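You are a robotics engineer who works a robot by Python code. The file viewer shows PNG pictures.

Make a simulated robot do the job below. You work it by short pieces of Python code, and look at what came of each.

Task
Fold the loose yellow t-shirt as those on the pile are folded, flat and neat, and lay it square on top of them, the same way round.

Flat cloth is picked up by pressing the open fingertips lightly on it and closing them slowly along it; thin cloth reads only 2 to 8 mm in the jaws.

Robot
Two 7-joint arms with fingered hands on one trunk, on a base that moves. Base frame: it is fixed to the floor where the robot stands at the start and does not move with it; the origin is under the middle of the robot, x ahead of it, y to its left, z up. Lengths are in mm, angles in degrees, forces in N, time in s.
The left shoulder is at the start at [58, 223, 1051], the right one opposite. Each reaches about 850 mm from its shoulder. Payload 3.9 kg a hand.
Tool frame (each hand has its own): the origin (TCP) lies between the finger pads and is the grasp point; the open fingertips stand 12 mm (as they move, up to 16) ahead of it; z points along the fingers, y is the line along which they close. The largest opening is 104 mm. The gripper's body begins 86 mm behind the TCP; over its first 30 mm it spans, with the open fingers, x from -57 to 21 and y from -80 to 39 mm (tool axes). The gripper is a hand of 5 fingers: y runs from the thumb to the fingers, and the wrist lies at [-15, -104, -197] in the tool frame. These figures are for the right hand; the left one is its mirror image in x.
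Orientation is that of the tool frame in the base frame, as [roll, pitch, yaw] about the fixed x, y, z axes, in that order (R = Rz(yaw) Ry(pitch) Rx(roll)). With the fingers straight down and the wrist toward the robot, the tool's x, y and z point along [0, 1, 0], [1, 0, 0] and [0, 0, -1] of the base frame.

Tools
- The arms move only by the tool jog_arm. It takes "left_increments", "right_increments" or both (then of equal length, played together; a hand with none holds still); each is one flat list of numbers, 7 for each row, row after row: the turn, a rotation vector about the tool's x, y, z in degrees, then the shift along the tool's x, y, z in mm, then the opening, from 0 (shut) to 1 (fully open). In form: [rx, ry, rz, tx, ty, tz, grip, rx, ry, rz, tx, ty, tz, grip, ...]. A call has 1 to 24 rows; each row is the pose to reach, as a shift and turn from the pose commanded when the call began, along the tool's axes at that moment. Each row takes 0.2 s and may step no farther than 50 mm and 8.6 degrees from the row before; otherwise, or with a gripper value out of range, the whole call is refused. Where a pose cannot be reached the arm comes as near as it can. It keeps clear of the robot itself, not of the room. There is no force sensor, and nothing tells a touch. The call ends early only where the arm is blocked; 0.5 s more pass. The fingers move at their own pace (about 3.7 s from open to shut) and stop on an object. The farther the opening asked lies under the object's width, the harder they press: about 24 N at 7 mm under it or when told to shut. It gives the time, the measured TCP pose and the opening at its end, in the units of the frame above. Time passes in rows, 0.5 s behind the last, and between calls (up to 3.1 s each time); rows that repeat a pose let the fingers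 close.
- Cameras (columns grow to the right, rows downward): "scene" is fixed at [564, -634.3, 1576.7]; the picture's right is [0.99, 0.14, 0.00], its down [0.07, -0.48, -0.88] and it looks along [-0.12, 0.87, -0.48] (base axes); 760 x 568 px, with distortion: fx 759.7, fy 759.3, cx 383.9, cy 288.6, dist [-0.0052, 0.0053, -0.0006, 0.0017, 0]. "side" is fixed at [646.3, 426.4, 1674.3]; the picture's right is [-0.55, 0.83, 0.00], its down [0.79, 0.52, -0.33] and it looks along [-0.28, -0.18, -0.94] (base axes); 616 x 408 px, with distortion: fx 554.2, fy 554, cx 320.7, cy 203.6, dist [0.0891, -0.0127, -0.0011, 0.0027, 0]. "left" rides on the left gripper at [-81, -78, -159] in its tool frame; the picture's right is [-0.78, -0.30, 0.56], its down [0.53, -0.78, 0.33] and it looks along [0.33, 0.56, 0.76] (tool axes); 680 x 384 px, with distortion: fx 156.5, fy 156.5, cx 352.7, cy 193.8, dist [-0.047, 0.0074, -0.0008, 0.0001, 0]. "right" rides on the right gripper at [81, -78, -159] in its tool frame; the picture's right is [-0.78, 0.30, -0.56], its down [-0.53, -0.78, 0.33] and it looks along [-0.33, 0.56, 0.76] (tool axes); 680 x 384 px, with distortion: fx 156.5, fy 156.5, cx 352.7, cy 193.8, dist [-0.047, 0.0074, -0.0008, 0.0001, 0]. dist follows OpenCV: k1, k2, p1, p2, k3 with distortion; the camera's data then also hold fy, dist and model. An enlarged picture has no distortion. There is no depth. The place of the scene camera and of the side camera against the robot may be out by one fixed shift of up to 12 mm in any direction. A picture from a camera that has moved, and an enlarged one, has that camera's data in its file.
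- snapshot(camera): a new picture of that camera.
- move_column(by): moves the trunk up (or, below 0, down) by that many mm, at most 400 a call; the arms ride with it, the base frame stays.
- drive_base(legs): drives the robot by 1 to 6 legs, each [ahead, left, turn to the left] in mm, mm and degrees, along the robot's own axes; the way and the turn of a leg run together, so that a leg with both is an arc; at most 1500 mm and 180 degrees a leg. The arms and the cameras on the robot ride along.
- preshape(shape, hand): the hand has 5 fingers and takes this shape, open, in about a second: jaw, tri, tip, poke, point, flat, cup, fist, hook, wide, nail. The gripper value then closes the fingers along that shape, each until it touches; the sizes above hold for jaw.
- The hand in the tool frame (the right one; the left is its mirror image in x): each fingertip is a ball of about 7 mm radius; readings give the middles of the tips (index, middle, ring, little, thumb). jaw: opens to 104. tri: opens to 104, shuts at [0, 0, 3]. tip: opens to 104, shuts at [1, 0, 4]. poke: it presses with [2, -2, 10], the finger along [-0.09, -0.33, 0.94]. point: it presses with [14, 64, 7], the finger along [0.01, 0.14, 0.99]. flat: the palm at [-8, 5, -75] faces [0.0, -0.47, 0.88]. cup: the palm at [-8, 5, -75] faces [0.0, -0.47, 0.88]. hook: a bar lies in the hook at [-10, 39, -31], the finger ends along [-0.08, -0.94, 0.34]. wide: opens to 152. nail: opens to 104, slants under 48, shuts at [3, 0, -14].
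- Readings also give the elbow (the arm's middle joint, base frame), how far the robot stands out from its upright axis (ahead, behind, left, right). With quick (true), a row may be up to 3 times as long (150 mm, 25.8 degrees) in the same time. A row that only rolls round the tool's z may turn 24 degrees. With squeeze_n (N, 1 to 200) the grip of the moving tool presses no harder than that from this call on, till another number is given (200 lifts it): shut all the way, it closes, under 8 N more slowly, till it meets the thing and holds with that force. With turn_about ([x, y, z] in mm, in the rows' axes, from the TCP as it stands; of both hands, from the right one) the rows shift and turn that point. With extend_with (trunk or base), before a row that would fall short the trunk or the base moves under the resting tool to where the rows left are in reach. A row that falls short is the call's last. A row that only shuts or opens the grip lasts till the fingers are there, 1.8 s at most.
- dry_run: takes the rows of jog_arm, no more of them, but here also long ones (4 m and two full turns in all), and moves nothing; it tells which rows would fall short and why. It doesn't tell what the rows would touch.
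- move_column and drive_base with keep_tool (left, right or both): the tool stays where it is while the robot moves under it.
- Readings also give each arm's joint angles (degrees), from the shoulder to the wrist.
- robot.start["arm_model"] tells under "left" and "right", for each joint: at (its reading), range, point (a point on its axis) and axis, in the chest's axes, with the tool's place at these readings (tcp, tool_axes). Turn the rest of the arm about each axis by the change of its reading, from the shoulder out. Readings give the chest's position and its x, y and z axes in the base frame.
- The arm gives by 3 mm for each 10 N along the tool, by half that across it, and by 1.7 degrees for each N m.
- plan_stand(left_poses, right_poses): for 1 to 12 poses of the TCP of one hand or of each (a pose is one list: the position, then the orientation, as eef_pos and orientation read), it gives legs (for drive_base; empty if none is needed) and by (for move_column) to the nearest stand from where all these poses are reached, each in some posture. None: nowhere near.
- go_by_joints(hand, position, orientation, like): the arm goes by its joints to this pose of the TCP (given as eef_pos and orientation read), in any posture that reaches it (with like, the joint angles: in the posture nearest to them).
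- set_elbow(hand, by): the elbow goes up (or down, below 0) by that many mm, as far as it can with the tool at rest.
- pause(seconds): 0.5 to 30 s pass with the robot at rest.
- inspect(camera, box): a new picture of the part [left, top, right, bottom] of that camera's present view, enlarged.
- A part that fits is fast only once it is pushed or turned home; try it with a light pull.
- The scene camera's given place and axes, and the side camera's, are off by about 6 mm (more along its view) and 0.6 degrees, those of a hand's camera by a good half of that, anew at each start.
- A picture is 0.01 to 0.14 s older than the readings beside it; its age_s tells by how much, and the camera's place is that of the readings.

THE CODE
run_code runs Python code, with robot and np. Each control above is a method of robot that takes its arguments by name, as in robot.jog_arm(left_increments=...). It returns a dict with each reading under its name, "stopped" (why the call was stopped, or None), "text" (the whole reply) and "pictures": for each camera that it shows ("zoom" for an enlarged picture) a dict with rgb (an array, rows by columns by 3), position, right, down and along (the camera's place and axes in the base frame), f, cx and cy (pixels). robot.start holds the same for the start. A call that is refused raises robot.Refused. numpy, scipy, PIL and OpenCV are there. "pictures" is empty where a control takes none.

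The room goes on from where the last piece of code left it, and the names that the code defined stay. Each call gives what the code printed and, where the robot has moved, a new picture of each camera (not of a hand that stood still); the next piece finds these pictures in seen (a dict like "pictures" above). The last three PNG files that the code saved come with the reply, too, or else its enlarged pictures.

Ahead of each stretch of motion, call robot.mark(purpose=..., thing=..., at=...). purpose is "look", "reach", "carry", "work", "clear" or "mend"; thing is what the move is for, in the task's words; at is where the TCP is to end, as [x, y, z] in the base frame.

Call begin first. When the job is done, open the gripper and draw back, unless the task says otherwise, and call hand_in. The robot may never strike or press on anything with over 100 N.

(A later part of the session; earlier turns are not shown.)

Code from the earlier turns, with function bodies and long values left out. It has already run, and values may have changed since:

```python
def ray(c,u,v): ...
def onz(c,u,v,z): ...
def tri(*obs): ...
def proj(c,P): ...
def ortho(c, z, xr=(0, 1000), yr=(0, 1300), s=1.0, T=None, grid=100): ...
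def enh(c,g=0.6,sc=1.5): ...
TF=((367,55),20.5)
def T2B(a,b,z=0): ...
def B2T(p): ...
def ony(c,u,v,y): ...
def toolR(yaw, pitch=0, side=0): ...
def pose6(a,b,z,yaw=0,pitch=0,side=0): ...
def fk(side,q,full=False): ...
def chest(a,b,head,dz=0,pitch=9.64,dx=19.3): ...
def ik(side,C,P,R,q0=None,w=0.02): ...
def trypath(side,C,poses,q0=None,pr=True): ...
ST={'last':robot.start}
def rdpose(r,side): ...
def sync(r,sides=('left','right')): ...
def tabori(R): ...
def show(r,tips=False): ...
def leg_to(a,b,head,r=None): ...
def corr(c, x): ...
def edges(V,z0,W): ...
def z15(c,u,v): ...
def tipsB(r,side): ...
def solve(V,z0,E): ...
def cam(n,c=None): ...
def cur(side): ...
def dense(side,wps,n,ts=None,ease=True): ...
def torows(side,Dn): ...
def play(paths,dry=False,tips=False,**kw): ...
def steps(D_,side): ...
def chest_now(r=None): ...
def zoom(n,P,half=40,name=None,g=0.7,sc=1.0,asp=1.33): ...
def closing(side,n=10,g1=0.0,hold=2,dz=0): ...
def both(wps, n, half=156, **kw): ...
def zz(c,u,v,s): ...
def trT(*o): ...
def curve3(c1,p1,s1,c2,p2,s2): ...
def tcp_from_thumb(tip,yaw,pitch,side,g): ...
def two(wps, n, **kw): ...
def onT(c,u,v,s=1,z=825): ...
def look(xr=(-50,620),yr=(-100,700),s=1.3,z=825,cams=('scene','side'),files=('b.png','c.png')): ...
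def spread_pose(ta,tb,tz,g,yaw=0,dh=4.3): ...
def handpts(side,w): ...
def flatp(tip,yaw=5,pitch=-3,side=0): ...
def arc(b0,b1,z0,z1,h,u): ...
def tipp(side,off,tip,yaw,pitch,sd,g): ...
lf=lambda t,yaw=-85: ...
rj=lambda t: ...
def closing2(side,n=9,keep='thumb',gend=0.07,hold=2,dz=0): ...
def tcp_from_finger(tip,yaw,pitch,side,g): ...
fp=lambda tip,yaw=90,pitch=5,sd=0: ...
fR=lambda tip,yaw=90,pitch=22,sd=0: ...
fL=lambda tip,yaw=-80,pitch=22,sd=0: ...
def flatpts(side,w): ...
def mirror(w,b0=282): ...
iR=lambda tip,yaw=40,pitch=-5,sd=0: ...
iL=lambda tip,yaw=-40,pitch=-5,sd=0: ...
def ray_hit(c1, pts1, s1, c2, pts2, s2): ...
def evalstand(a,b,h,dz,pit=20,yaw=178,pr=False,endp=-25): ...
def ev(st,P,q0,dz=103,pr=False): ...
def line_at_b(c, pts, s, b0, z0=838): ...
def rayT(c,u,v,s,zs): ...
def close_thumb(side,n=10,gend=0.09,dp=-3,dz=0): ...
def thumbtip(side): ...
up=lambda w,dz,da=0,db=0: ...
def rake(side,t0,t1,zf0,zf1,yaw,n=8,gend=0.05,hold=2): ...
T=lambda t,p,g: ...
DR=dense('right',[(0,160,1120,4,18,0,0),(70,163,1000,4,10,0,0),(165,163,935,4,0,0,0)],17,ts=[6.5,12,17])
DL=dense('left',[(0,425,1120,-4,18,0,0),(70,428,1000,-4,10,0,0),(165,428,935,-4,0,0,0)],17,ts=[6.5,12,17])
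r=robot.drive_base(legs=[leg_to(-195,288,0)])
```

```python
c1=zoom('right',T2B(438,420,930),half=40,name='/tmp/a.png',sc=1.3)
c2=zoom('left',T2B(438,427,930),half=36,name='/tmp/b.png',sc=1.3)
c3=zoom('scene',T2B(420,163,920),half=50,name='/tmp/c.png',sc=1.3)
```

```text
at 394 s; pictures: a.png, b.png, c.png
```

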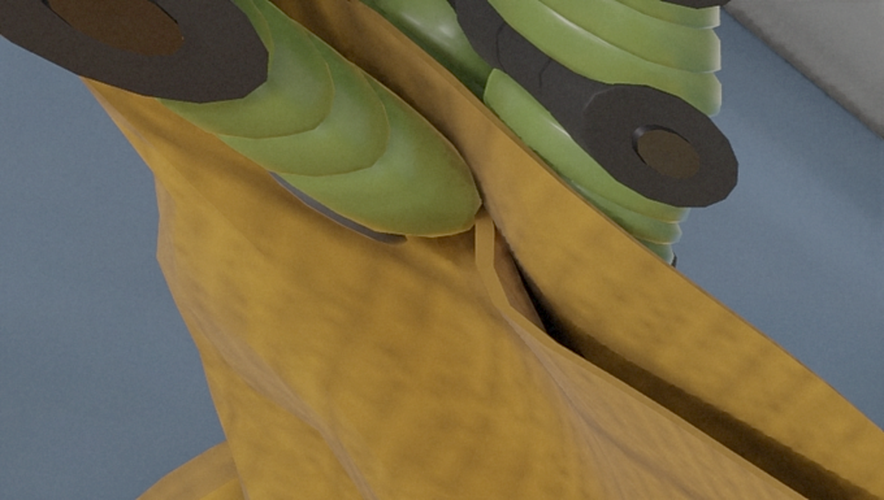

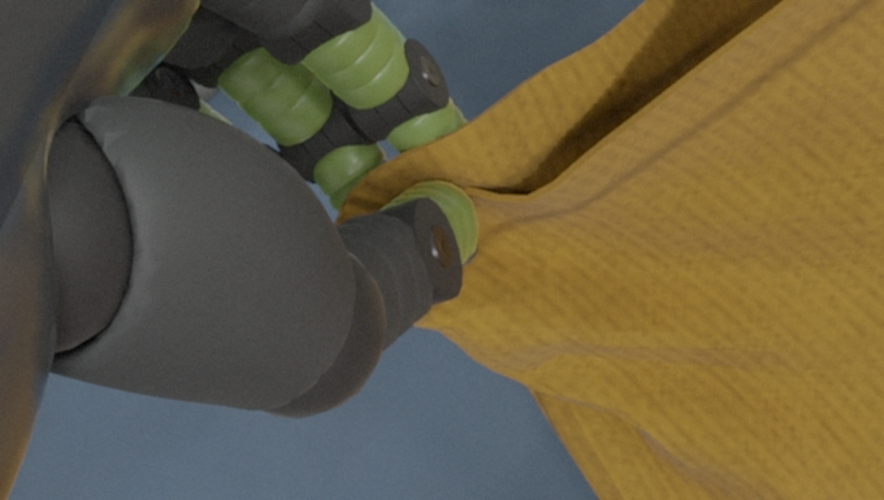

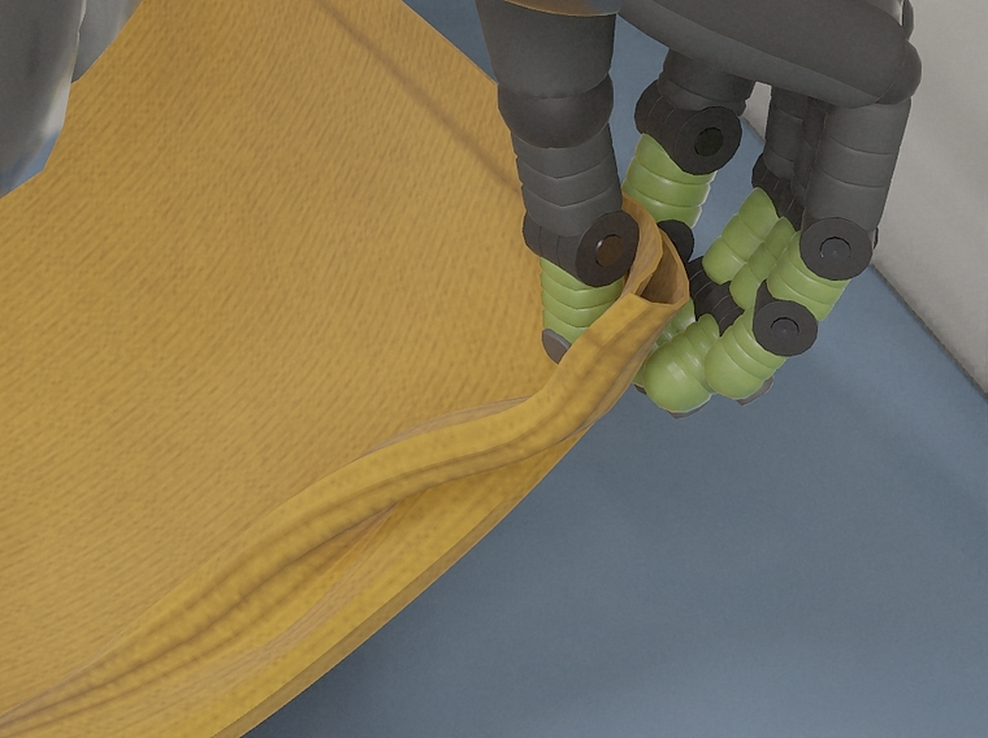

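```python
DR=dense('right',[(470,160,893,4,-8,0,0)],6);DL=dense('left',[(470,426,893,-4,-8,0,0)],6)
r=play({'left':DL,'right':DR})
DL=dense('left',[(472,456,893,-4,-8,0,0)],7,ease=False)
r=play({'left':DL},squeeze_n=8,tips=True)
c1=zoom('right',T2B(468,400,880),half=70,name='/tmp/a.png',sc=1.3)
c2=zoom('left',T2B(468,200,880),half=70,name='/tmp/b.png',sc=1.3)
c3=zoom('scene',T2B(450,300,880),half=90,name='/tmp/c.png',sc=1.3)
```

```text
t 395.7 stopped None base [-194.  288.] -0.5 chest [-207.  286. 1159.] pitch 3.1
  left [470.1 426.2 892.9] [-4.1 -7.8  0.1] w 6.4 dev [ 0.1  0.2 -0.1] q [  95.   22. -105.   60.   80.  -55.   41.] elb [ 143.  610. 1162.]
  right [470.4 160.2 892.4] [ 4.  -8.   0.1] w 0.0 dev [ 0.3  0.3 -0.6] q [ 89.  20. -93.  58.  71. -61.  40.] elb [ 142.  -30. 1135.]
t 397.5 stopped None base [-194.  288.] -0.5 chest [-207.  286. 1159.] pitch 3.1
  left [472.3 455.5 892.8] [-4.1 -7.8 -0. ] w 5.0 dev [ 0.5 -0.3 -0.2] q [  94.   25. -104.   60.   80.  -54.   37.] elb [ 137.  627. 1159.]
    tips [[-7.2, 10.3, 4.2], [11.1, 9.0, 3.0], [27.4, 5.3, 0.0], [41.6, 7.3, -11.6], [-1.3, -4.0, 0.7]]
  right [470.5 160.7 892.5] [ 4.  -7.9  0. ] w 0.0 dev [ 0.2  0.8 -0.5] q [ 89.  20. -93.  58.  71. -61.  40.] elb [ 142.  -30. 1135.]
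    tips [[4.2, 5.6, 5.2], [-12.2, 1.3, 4.4], [-26.6, -0.6, 1.3], [-43.3, 2.2, -12.2], [-0.9, -5.2, 4.3]]
at 398 s; pictures: scene, right, left, side, a.png, b.png, c.png
```

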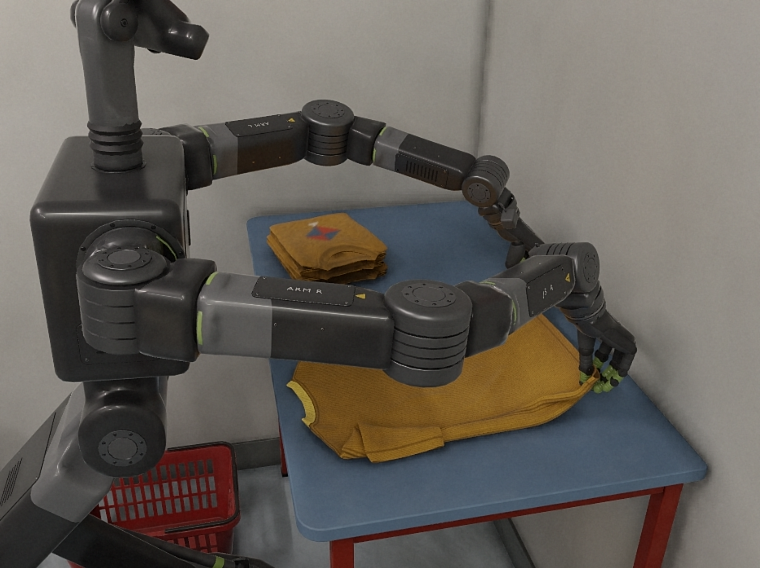

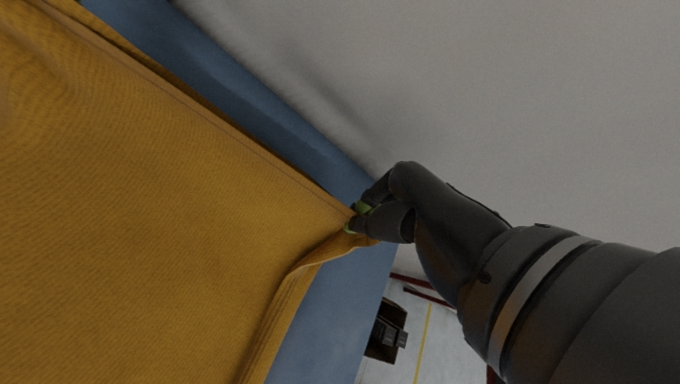

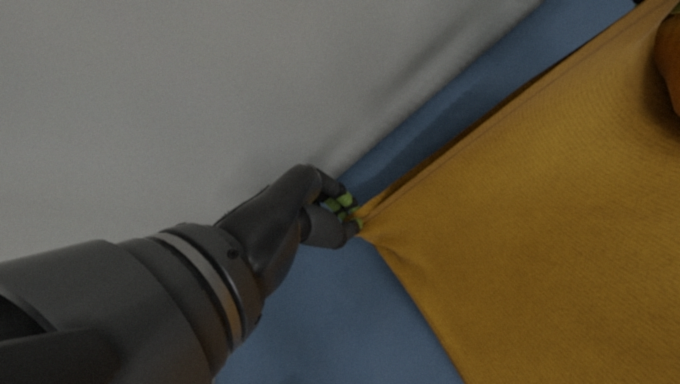

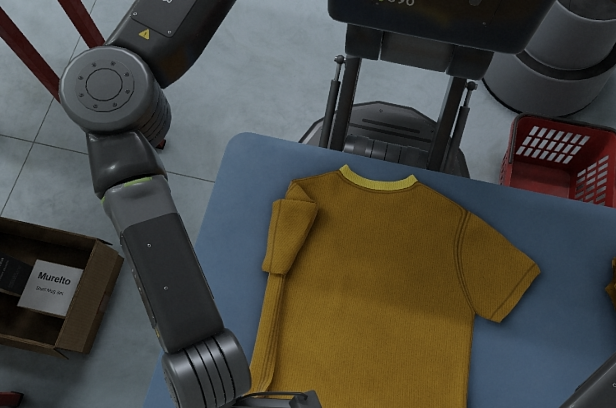

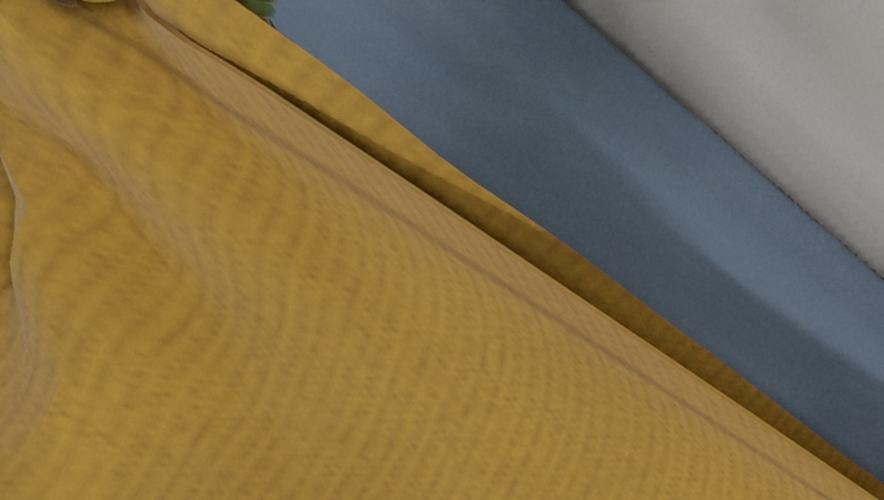

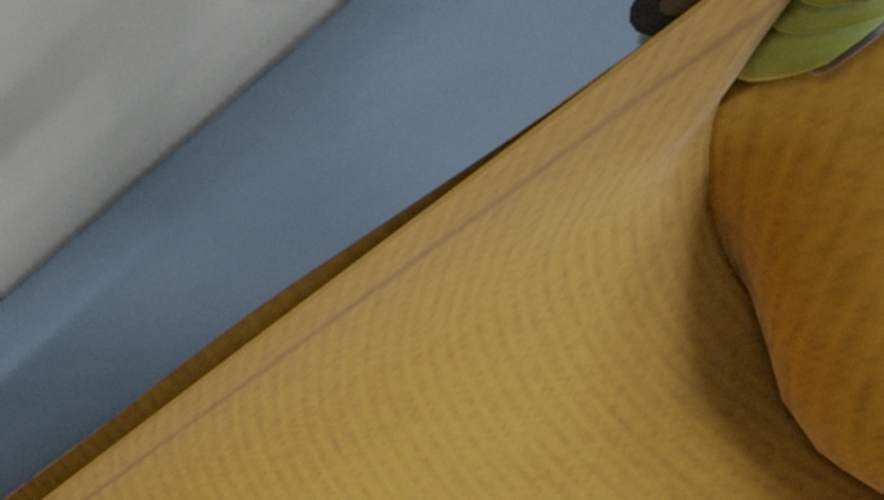

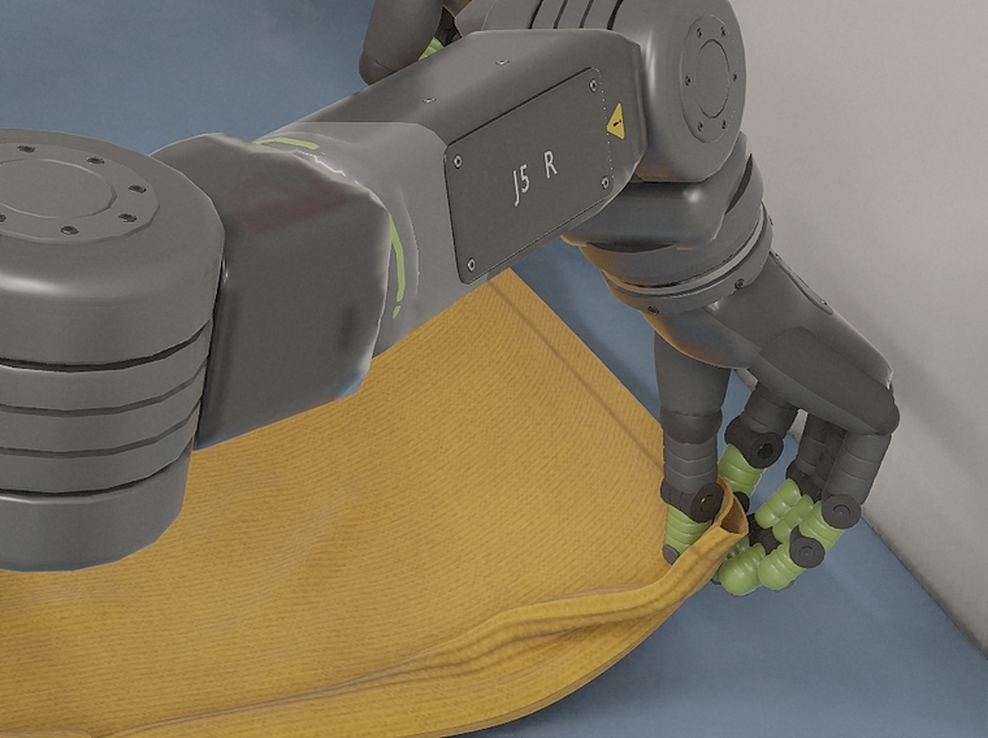

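```python
DR=dense('right',[(484,152,843,4,-10,0,0)],6);DL=dense('left',[(486,450,843,-4,-10,0,0)],6)
r=play({'left':DL,'right':DR})
tR,tL=thumbtip('right'),thumbtip('left')
wR=[tcp_from_thumb(tR,4,-6,0,0.2),tcp_from_thumb(tR+[-3,4,14],4,-2,0,0.34),tcp_from_thumb(tR+[-25,10,70],10,0,0,0.42)]
wL=[tcp_from_thumb(tL,-4,-6,0,0.2),tcp_from_thumb(tL+[-3,0,14],-4,-2,0,0.34),tcp_from_thumb(tL+[-25,-10,70],-12,0,0,0.42)]
DR=dense('right',wR,12,ts=[4,7,12]);DL=dense('left',wL,12,ts=[4,7,12])
robot.mark(purpose='clear',thing='yellow t-shirt hem',at=[float(x) for x in T2B(*wR[-1][:3])])
r=play({'left':DL,'right':DR})
o=look(xr=(330,580),yr=(60,520),s=2.2,z=828,cams=('left','right','scene'),files=('/tmp/a.png','/tmp/b.png','/tmp/c.png'))
```

```text
t 399.7 stopped None base [-194.  288.] -0.5 chest [-207.  286. 1160.] pitch 3.1
  left [486.7 449.5 843. ] [-4.1 -9.9  0.1] w 0.3 dev [ 0.9 -0.2  0. ] q [  88.   18. -104.   46.   84.  -52.   30.] elb [ 147.  590. 1128.]
  right [484.6 152.1 843. ] [ 4.  -9.9 -0. ] w 0.0 dev [0.5 0.3 0. ] q [ 84.  15. -92.  45.  72. -57.  32.] elb [ 146.   -2. 1107.]
t 402.6 stopped None base [-194.  288.] -0.5 chest [-207.  286. 1160.] pitch 3.1
  left [481.7 434.2 914.6] [-11.9  -0.    0.1] w 41.7 dev [-0.1 -0.3  0.3] q [  96.   26. -105.   65.   77.  -47.   36.] elb [ 132.  636. 1169.]
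  right [480.5 166.5 914.3] [10.  -0.1 -0.3] w 42.8 dev [ 0.5  0.1 -0. ] q [ 90.  23. -93.  64.  67. -54.  39.] elb [ 137.  -48. 1142.]
at 403 s; pictures: scene, right, left, side, a.png, b.png, c.png
```

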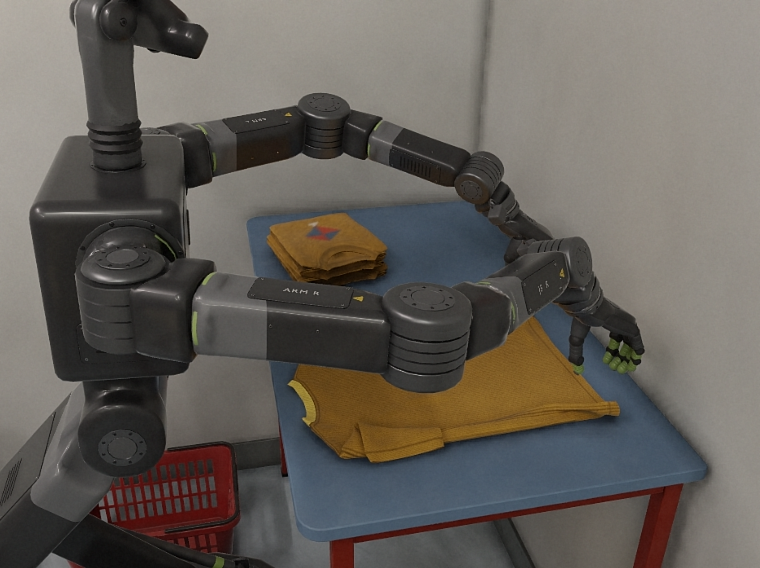

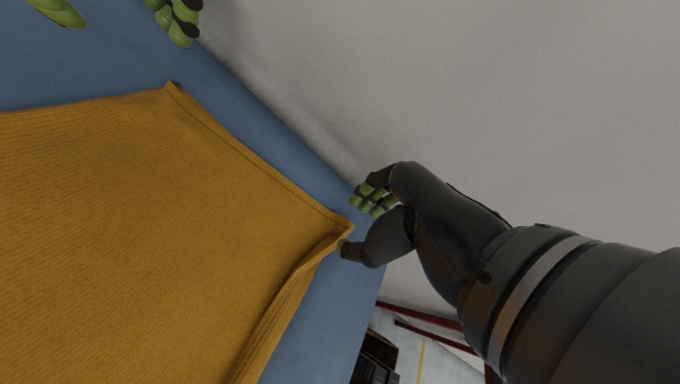

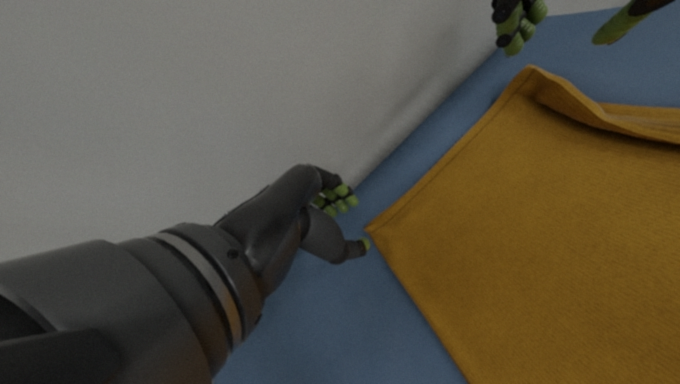

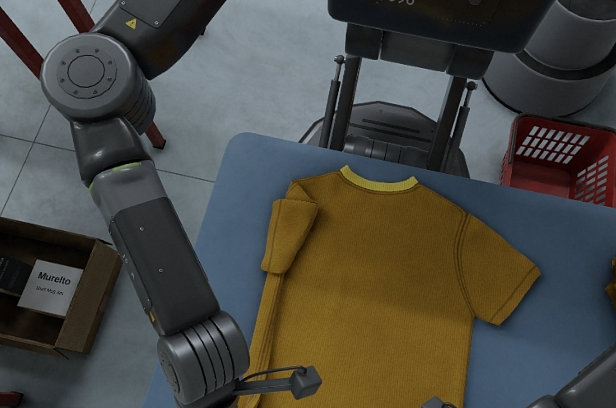

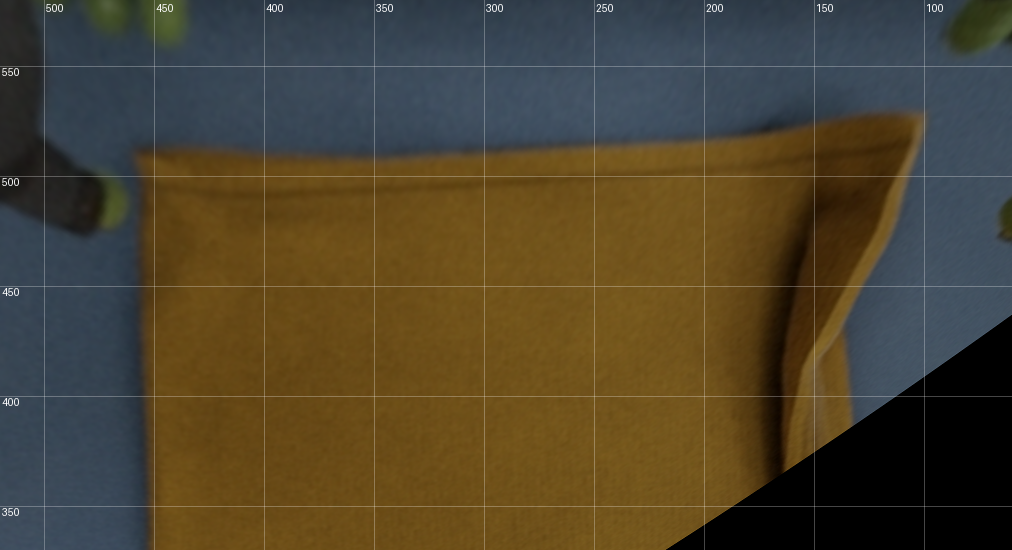

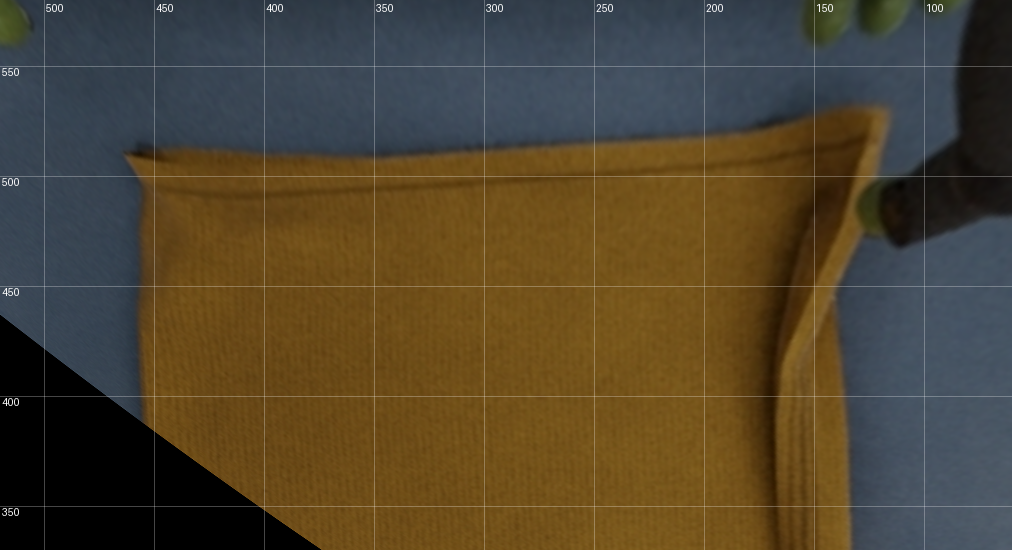

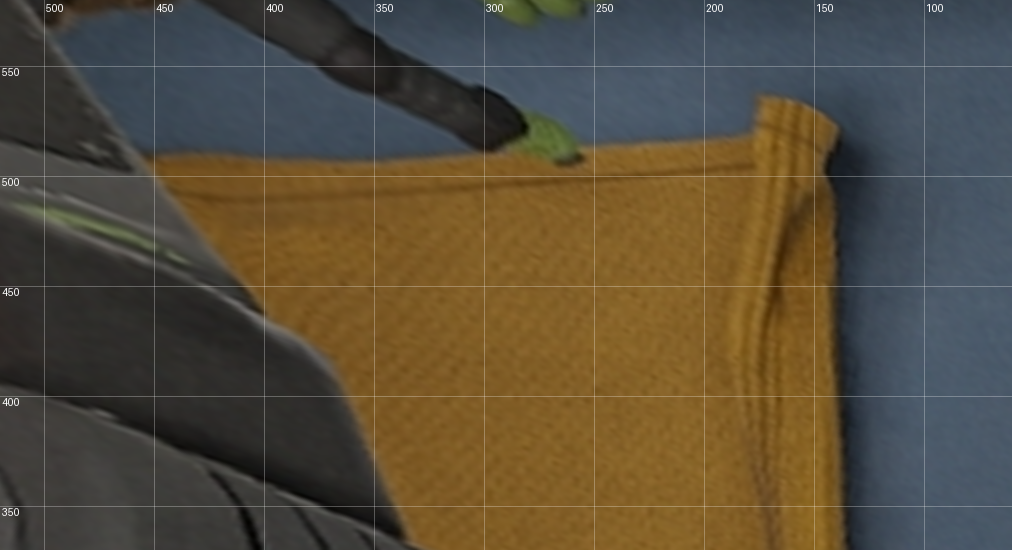

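```python
cS=zoom('side',T2B(150,280,826),half=130,sc=1)
ortho(cS,825,xr=(-10,330),yr=(60,580),s=2.2,T=TF,grid=50).save('/tmp/a.png')
c1=zoom('scene',T2B(160,140,835),half=56,name='/tmp/b.png',sc=1.3)
c2=zoom('side',T2B(160,140,835),half=56,name='/tmp/c.png',sc=1.5)
```

```text
at 403 s; pictures: a.png, b.png, c.png
```

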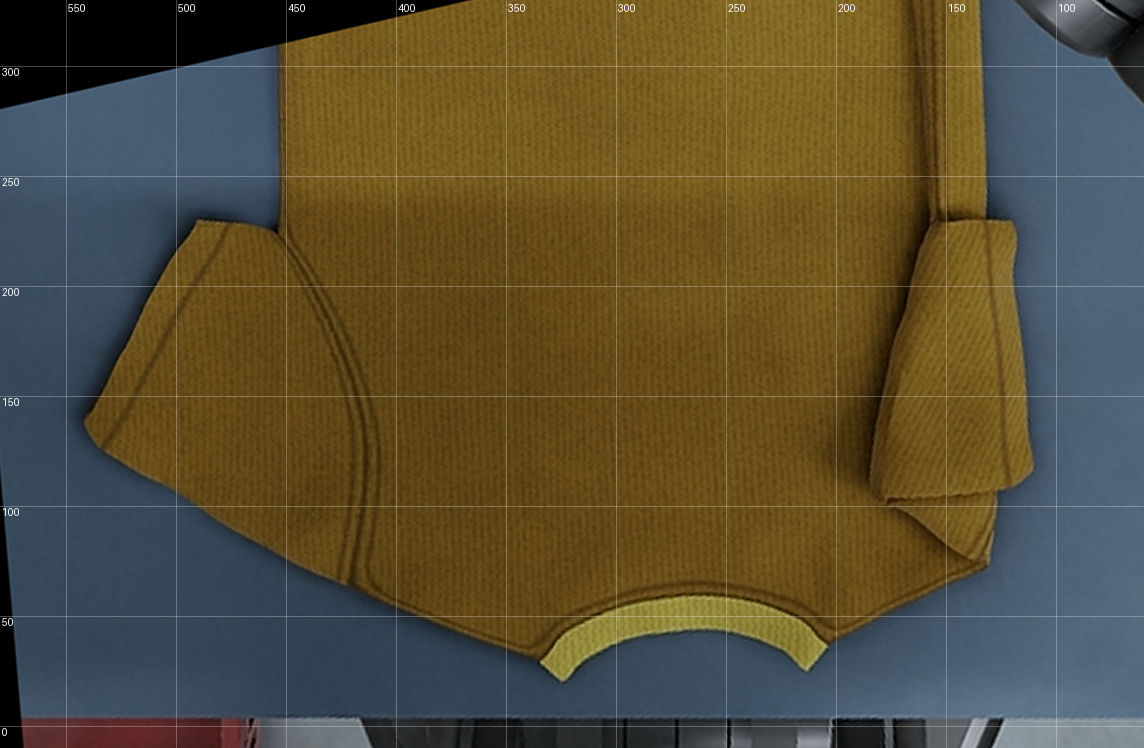

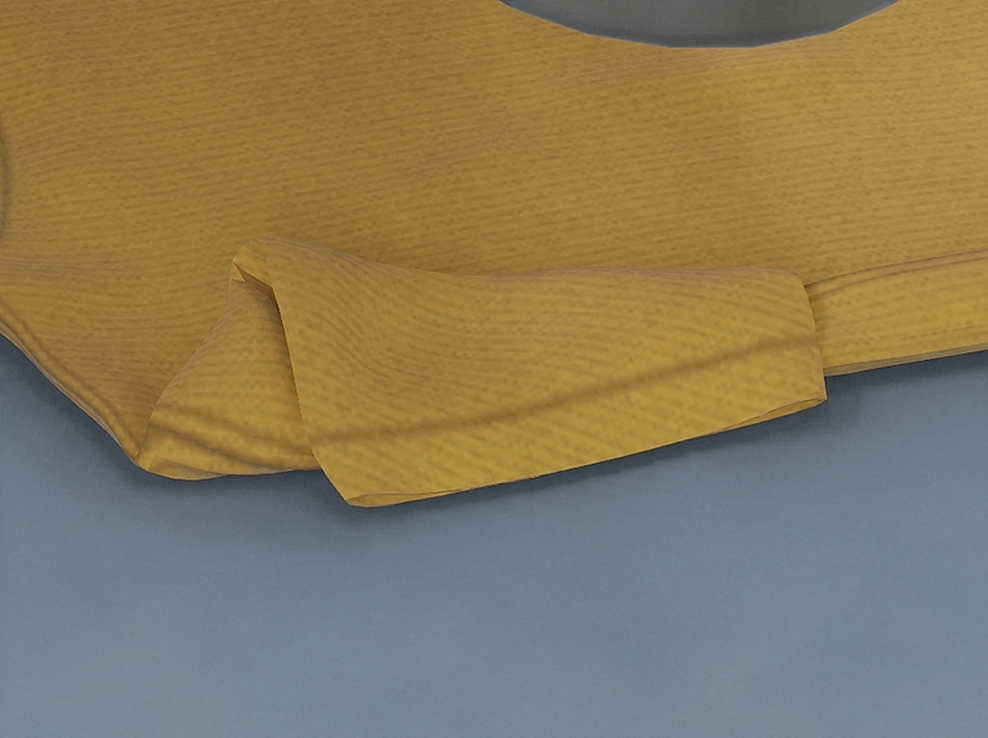

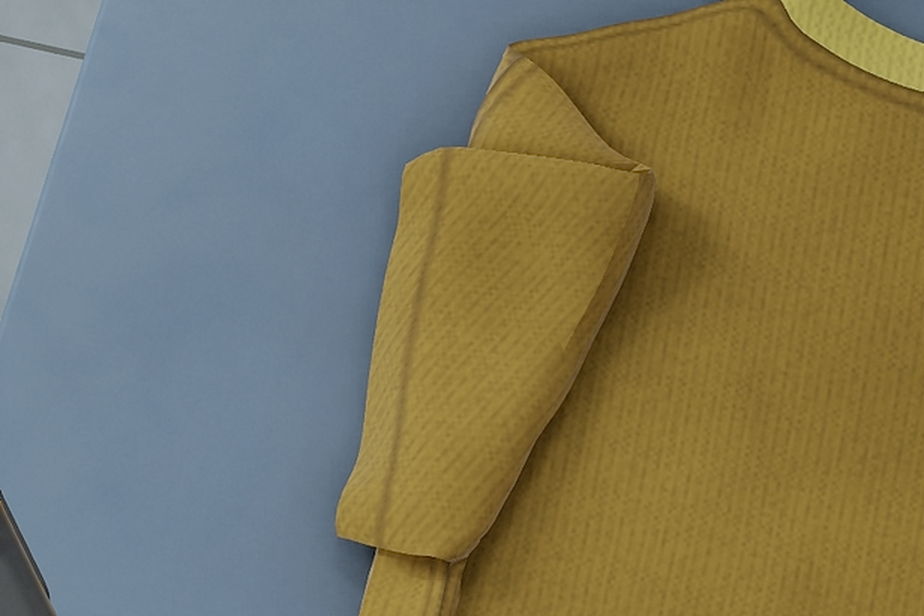

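```python
c3=zoom('scene',T2B(490,140,840),half=40,name='/tmp/a.png',sc=1.3)
c4=zoom('left',T2B(490,140,840),half=40,name='/tmp/b.png',sc=1.3)
c5=zoom('right',T2B(490,140,840),half=40,name='/tmp/c.png',sc=1.3)
```

```text
at 403 s; pictures: a.png, b.png, c.png
```

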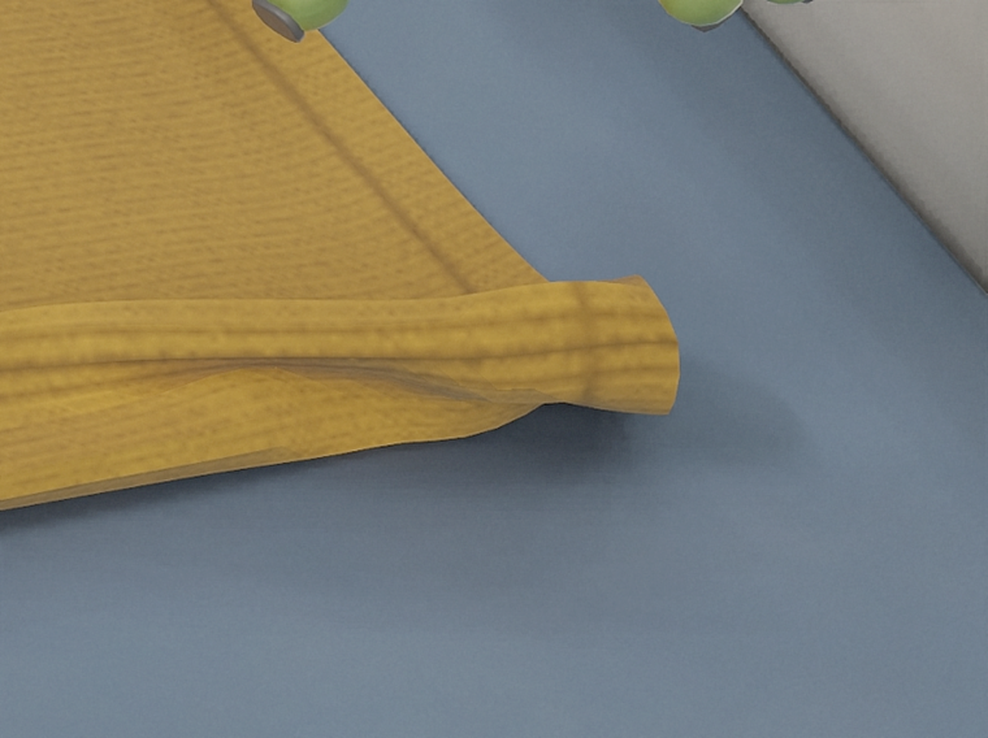

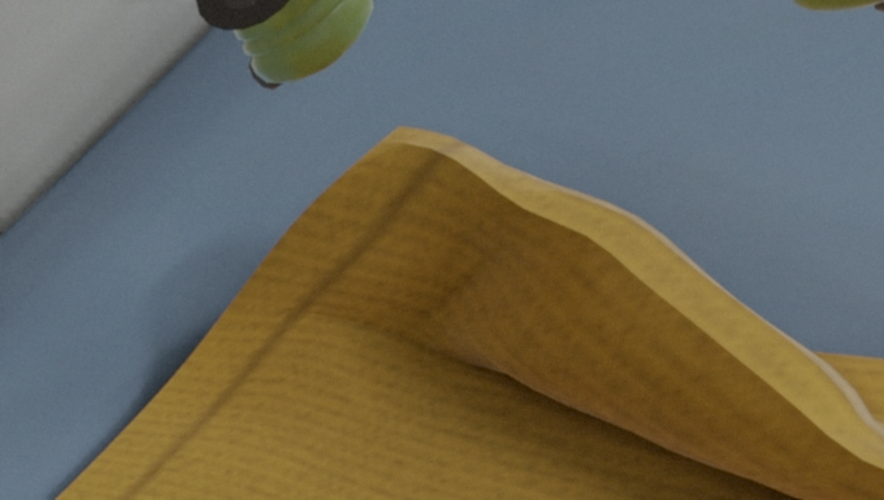

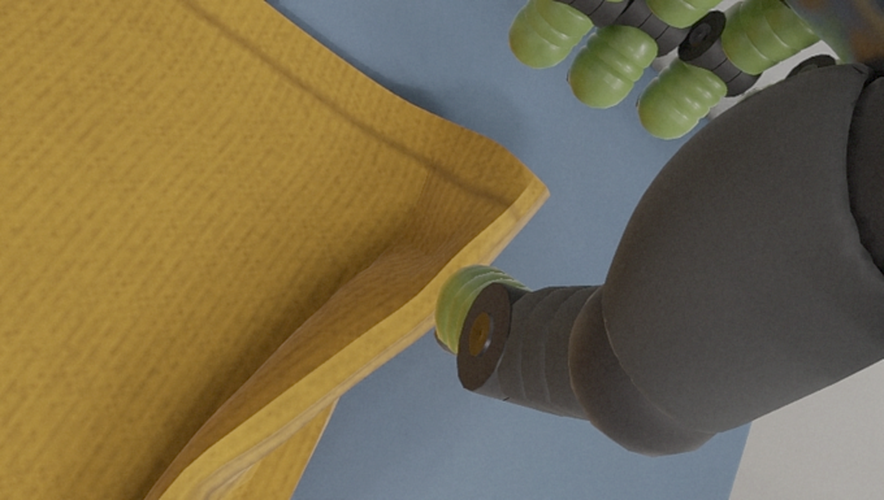

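```python
print('corner',trT(zz(c3,640,277,1.3),zz(c4,398,138,1.3),zz(c5,535,178,1.3)))
print('stitch top',trT(zz(c3,580,283,1.3),zz(c4,440,152,1.3),zz(c5,508,205,1.3)))
print('stitch base',trT(zz(c4,305,310,1.3),zz(c5,432,165,1.3)))
ray_hit(c4,[(520,205),(590,240),(700,325),(830,440)],1.3,c3,[(580,283),(480,292),(400,300),(200,300),(0,310)],1.3)
print('cuff top',trT(zz(c1,350,500,1.3),zz(c2,438,149,1.5)),trT(zz(c1,372,507,1.3),zz(c2,405,166,1.5)))
print('cuff under',trT(zz(c1,826,400,1.3),zz(c2,338,535,1.5)))
print('Z top',trT(zz(c1,233,262,1.3),zz(c2,645,168,1.5)),'shoulder',trT(zz(c1,145,465,1.3),zz(c2,510,47,1.5)))
ray_hit(c2,[(397,230),(385,290),(370,380)],1.5,c1,[(372,507),(450,493),(550,475),(700,437),(826,400)],1.3)
```

```text
corner (array([510.2, 136.4, 860. ]), [0.7, 2.4, 1.7])
stitch top (array([500.5, 138.4, 858.9]), [0.6, 1.4, 0.9])
stitch base (array([506.3, 154.5, 834.6]), [1.8, 1.8])
   (520, 205) (array([480.3, 144.1, 855.4]), [0.1, 0.1])
   (590, 240) (array([466.1, 147.9, 853.9]), [0.1, 0.1])
   (700, 325) (array([442.8, 157.2, 850.5]), [0.1, 0.1])
   (830, 440) (array([416.7, 167.7, 844.9]), [0.1, 0.1])
cuff top (array([116. , 117.7, 828.1]), [5.3, 5.3]) (array([121.7, 110.8, 830.1]), [2.9, 2.9])
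cuff under (array([230.9, 121.4, 830.9]), [0.4, 0.4])
Z top (array([107.4, 182.1, 842.4]), [0.3, 0.3]) shoulder (array([ 76.7, 132.5, 830.8]), [1.2, 1.2])
   (397, 230) (array([137.3, 114. , 825.9]), [0.1, 0.1])
   (385, 290) (array([156. , 115.2, 825.7]), [0.0, 0.0])
   (370, 380) (array([183.4, 117.9, 826. ]), [0.1, 0.1])
at 403 s; pictures: none, as the robot has not moved
```

```python
stR=(-156,283,-27)
def base_now():
    x,y,h=ST['last']['robot x, y, heading'];p=B2T([x,y]);return (p[0],p[1],h-20.5)
def ride(w,s_from,s_to):
    # pose w (table frame) as seen from stand s_from -> same arm posture at stand s_to
    d=np.array(w[:2],float)-s_from[:2];t=np.radians(s_to[2]-s_from[2]);R=np.array([[np.cos(t),-np.sin(t)],[np.sin(t),np.cos(t)]])
    p=R@d+s_to[:2];return [p[0],p[1],w[2],w[3]+s_to[2]-s_from[2]]+list(w[4:])
gL=[490,139,845,-82,2,0,0.34];gRr=tcp_from_thumb((141,98,829.5),82,7,0,0.32)
C=chest(*stR,103,3,-12)
qL=ST['last']['left_joint angles'];qR=ST['last']['right_joint angles']
trypath('left',C,[(490,139,900,-82,2,0),gL[:6],(490,200,875,-85,15,0),(490,245,850,-88,30,0)],qL)
trypath('right',C,[tuple(np.round(gRr[:6])),(150,200,960,75,0,0),(155,325,845,60,-15,0)],qR)
b0=base_now();print(b0)
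preL=ride([487,139,895,-82,2,0,0.34],np.array(stR),np.array(b0));preR=ride([gRr[0],gRr[1],890,82,7,0,0.32],np.array(stR),np.array(b0));print(np.round(preL),np.round(preR))
DL=dense('left',[preL],19);DR=dense('right',[preR],19);print(steps(DL,'left'),steps(DR,'right'))
r=play({'left':DL,'right':DR},dry=True)
```

```text
left (490, 139, 900, -82, 2, 0) err 0 0 [ 83.  32. -83.  59. 104. -54. -37.] elb [ 293.  481. 1111.] wr [ 489.  251. 1093.]
left [490, 139, 845, -82, 2, 0] err 0 0 [ 78.  31. -83.  55. 104. -50. -41.] elb [ 288.  473. 1084.] wr [ 489.  251. 1038.]
left (490, 200, 875, -85, 15, 0) err 0 0 [ 70.  45. -72.  66. 116. -48. -56.] elb [ 271.  558. 1069.] wr [ 492.  353. 1038.]
left (490, 245, 850, -88, 30, 0) err 0 0 [ 54.  47. -55.  61. 134. -54. -83.] elb [ 242.  586. 1021.] wr [498. 435. 969.]
right (np.float64(144.0), np.float64(121.0), np.float64(835.0), np.float64(82.0), np.float64(7.0), np.float64(0.0)) err 0 0 [ 66.  36. -83. 107.  99. -56. -50.] elb [ -92. -200. 1036.] wr [ 141.   -8. 1018.]
right (150, 200, 960, 75, 0, 0) err 0 0 [ 84.  23. -80. 115.  92. -63. -12.] elb [ -10. -165. 1111.] wr [ 138.   95. 1157.]
right (155, 325, 845, 60, -15, 0) err 0 0 [ 77.  -7. -95.  99.  67. -69.  21.] elb [  69.  -19. 1070.] wr [ 143.  274. 1063.]
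(np.float64(-194.3127128002111), np.float64(288.09411594862996), -0.5)
[445. 446. 895. -56.   2.   0.   0.] [147. 277. 890. 108.   7.   0.   0.]
(np.float64(2.8), np.float64(2.9)) (np.float64(23.3), np.float64(6.5))
every row is in reach
left fingertips at the last pose, as now bent (base frame): [[648.0, 608.0, 892.0], [657.0, 622.0, 892.0], [668.0, 635.0, 896.0], [678.0, 647.0, 908.0], [604.0, 645.0, 891.0]]
right fingertips at the last pose, as now bent (base frame): [[385.0, 385.0, 889.0], [398.0, 395.0, 889.0], [411.0, 406.0, 894.0], [422.0, 417.0, 906.0], [425.0, 344.0, 884.0]]
at 403 s; pictures: scene, side
```

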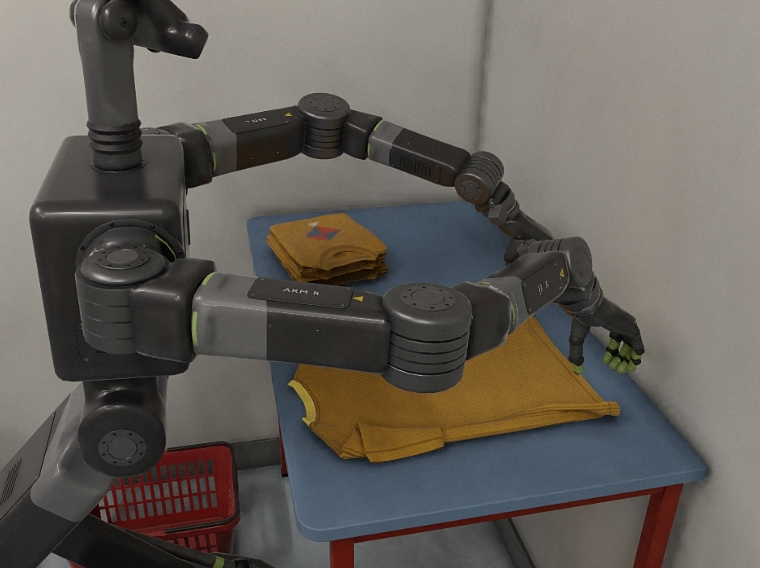

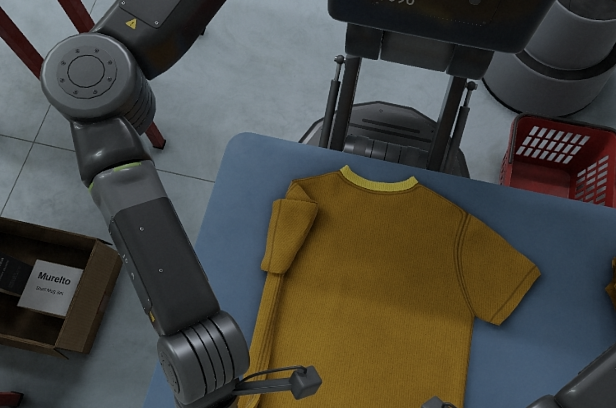

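```python
robot.mark(purpose='reach',thing='right side of the yellow t-shirt (hem corner and sleeve)',at=[float(x) for x in T2B(*gRr[:3])])
r=play({'left':DL,'right':DR})
r=robot.drive_base(legs=[leg_to(*stR)]);sync(r);show(r)
gL=[490,140,844,-82,2,0,0.34]
DL=dense('left',[[490,140,875,-82,2,0,0.34],gL],8,ts=[3.5,8]);DR=dense('right',[up(gRr,25),gRr],8,ts=[3.5,8])
r=play({'left':DL,'right':DR},tips=True)
print(B2T(tipsB(r,'right')[4]),B2T(tipsB(r,'right')[0]),B2T(tipsB(r,'right')[1]))
c1=zoom('right',T2B(143,120,830),half=36,name='/tmp/a.png',sc=1.3)
c2=zoom('left',T2B(490,140,843),half=40,name='/tmp/b.png',sc=1.3)
c3=zoom('scene',T2B(150,125,835),half=45,name='/tmp/c.png',sc=1.3)
```

```text
t 407.0 stopped None base [-194.  288.] -0.5 chest [-208.  286. 1160.] pitch 3.0
  left [445.5 446.3 895. ] [-55.5   1.9   0.1] w 36.1 dev [0.1 0.2 0. ] q [ 85.  32. -88.  59. 107. -52. -37.] elb [ 115.  666. 1119.]
  right [146.8 278.  890.2] [ 1.085e+02  7.000e+00 -1.000e-01] w 33.9 dev [-0.   0.6  0.2] q [ 79.  38. -88. 110. 107. -53. -46.] elb [  92. -122. 1093.]
t 409.1 stopped None base [-155.  283.] -27.0 chest [-168.  287. 1160.] pitch 3.0
  left [488.1 136.9 894.6] [-82.    1.9   0.1] w 36.1 dev [0. 0. 0.] q [ 85.  32. -88.  59. 107. -52. -37.] elb [ 291.  481. 1119.]
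  right [145.3 119.8 890. ] [81.8  7.  -0.1] w 33.9 dev [0. 0. 0.] q [ 79.  38. -88. 110. 107. -53. -46.] elb [ -83. -213. 1093.]
t 411.0 stopped None base [-154.  283.] -27.0 chest [-169.  287. 1160.] pitch 3.0
  left [490.2 140.4 844.5] [-82.    1.9   0.1] w 36.1 dev [0.1 0.5 0.5] q [ 79.  31. -86.  55. 107. -49. -42.] elb [ 286.  474. 1091.]
    tips [[-5.9, 24.5, 3.3], [11.5, 24.8, 3.8], [27.6, 26.2, -0.1], [43.1, 28.3, -12.3], [0.1, -26.1, 3.0]]
  right [144.2 122.  835.9] [81.9  7.1 -0.1] w 33.9 dev [-0.3  0.6  0.5] q [ 73.  36. -90. 107. 103. -50. -50.] elb [ -85. -205. 1063.]
    tips [[5.6, 23.0, 4.8], [-12.3, 23.6, 4.1], [-27.2, 23.5, 0.6], [-42.2, 26.8, -12.0], [0.9, -24.8, 3.3]]
[139.8788704   98.20418701 829.55842684] [141.92768679 146.01131538 833.96986975] [159.71945642 143.99317761 834.7699032 ]
at 411 s; pictures: scene, right, left, side, a.png, b.png, c.png
```

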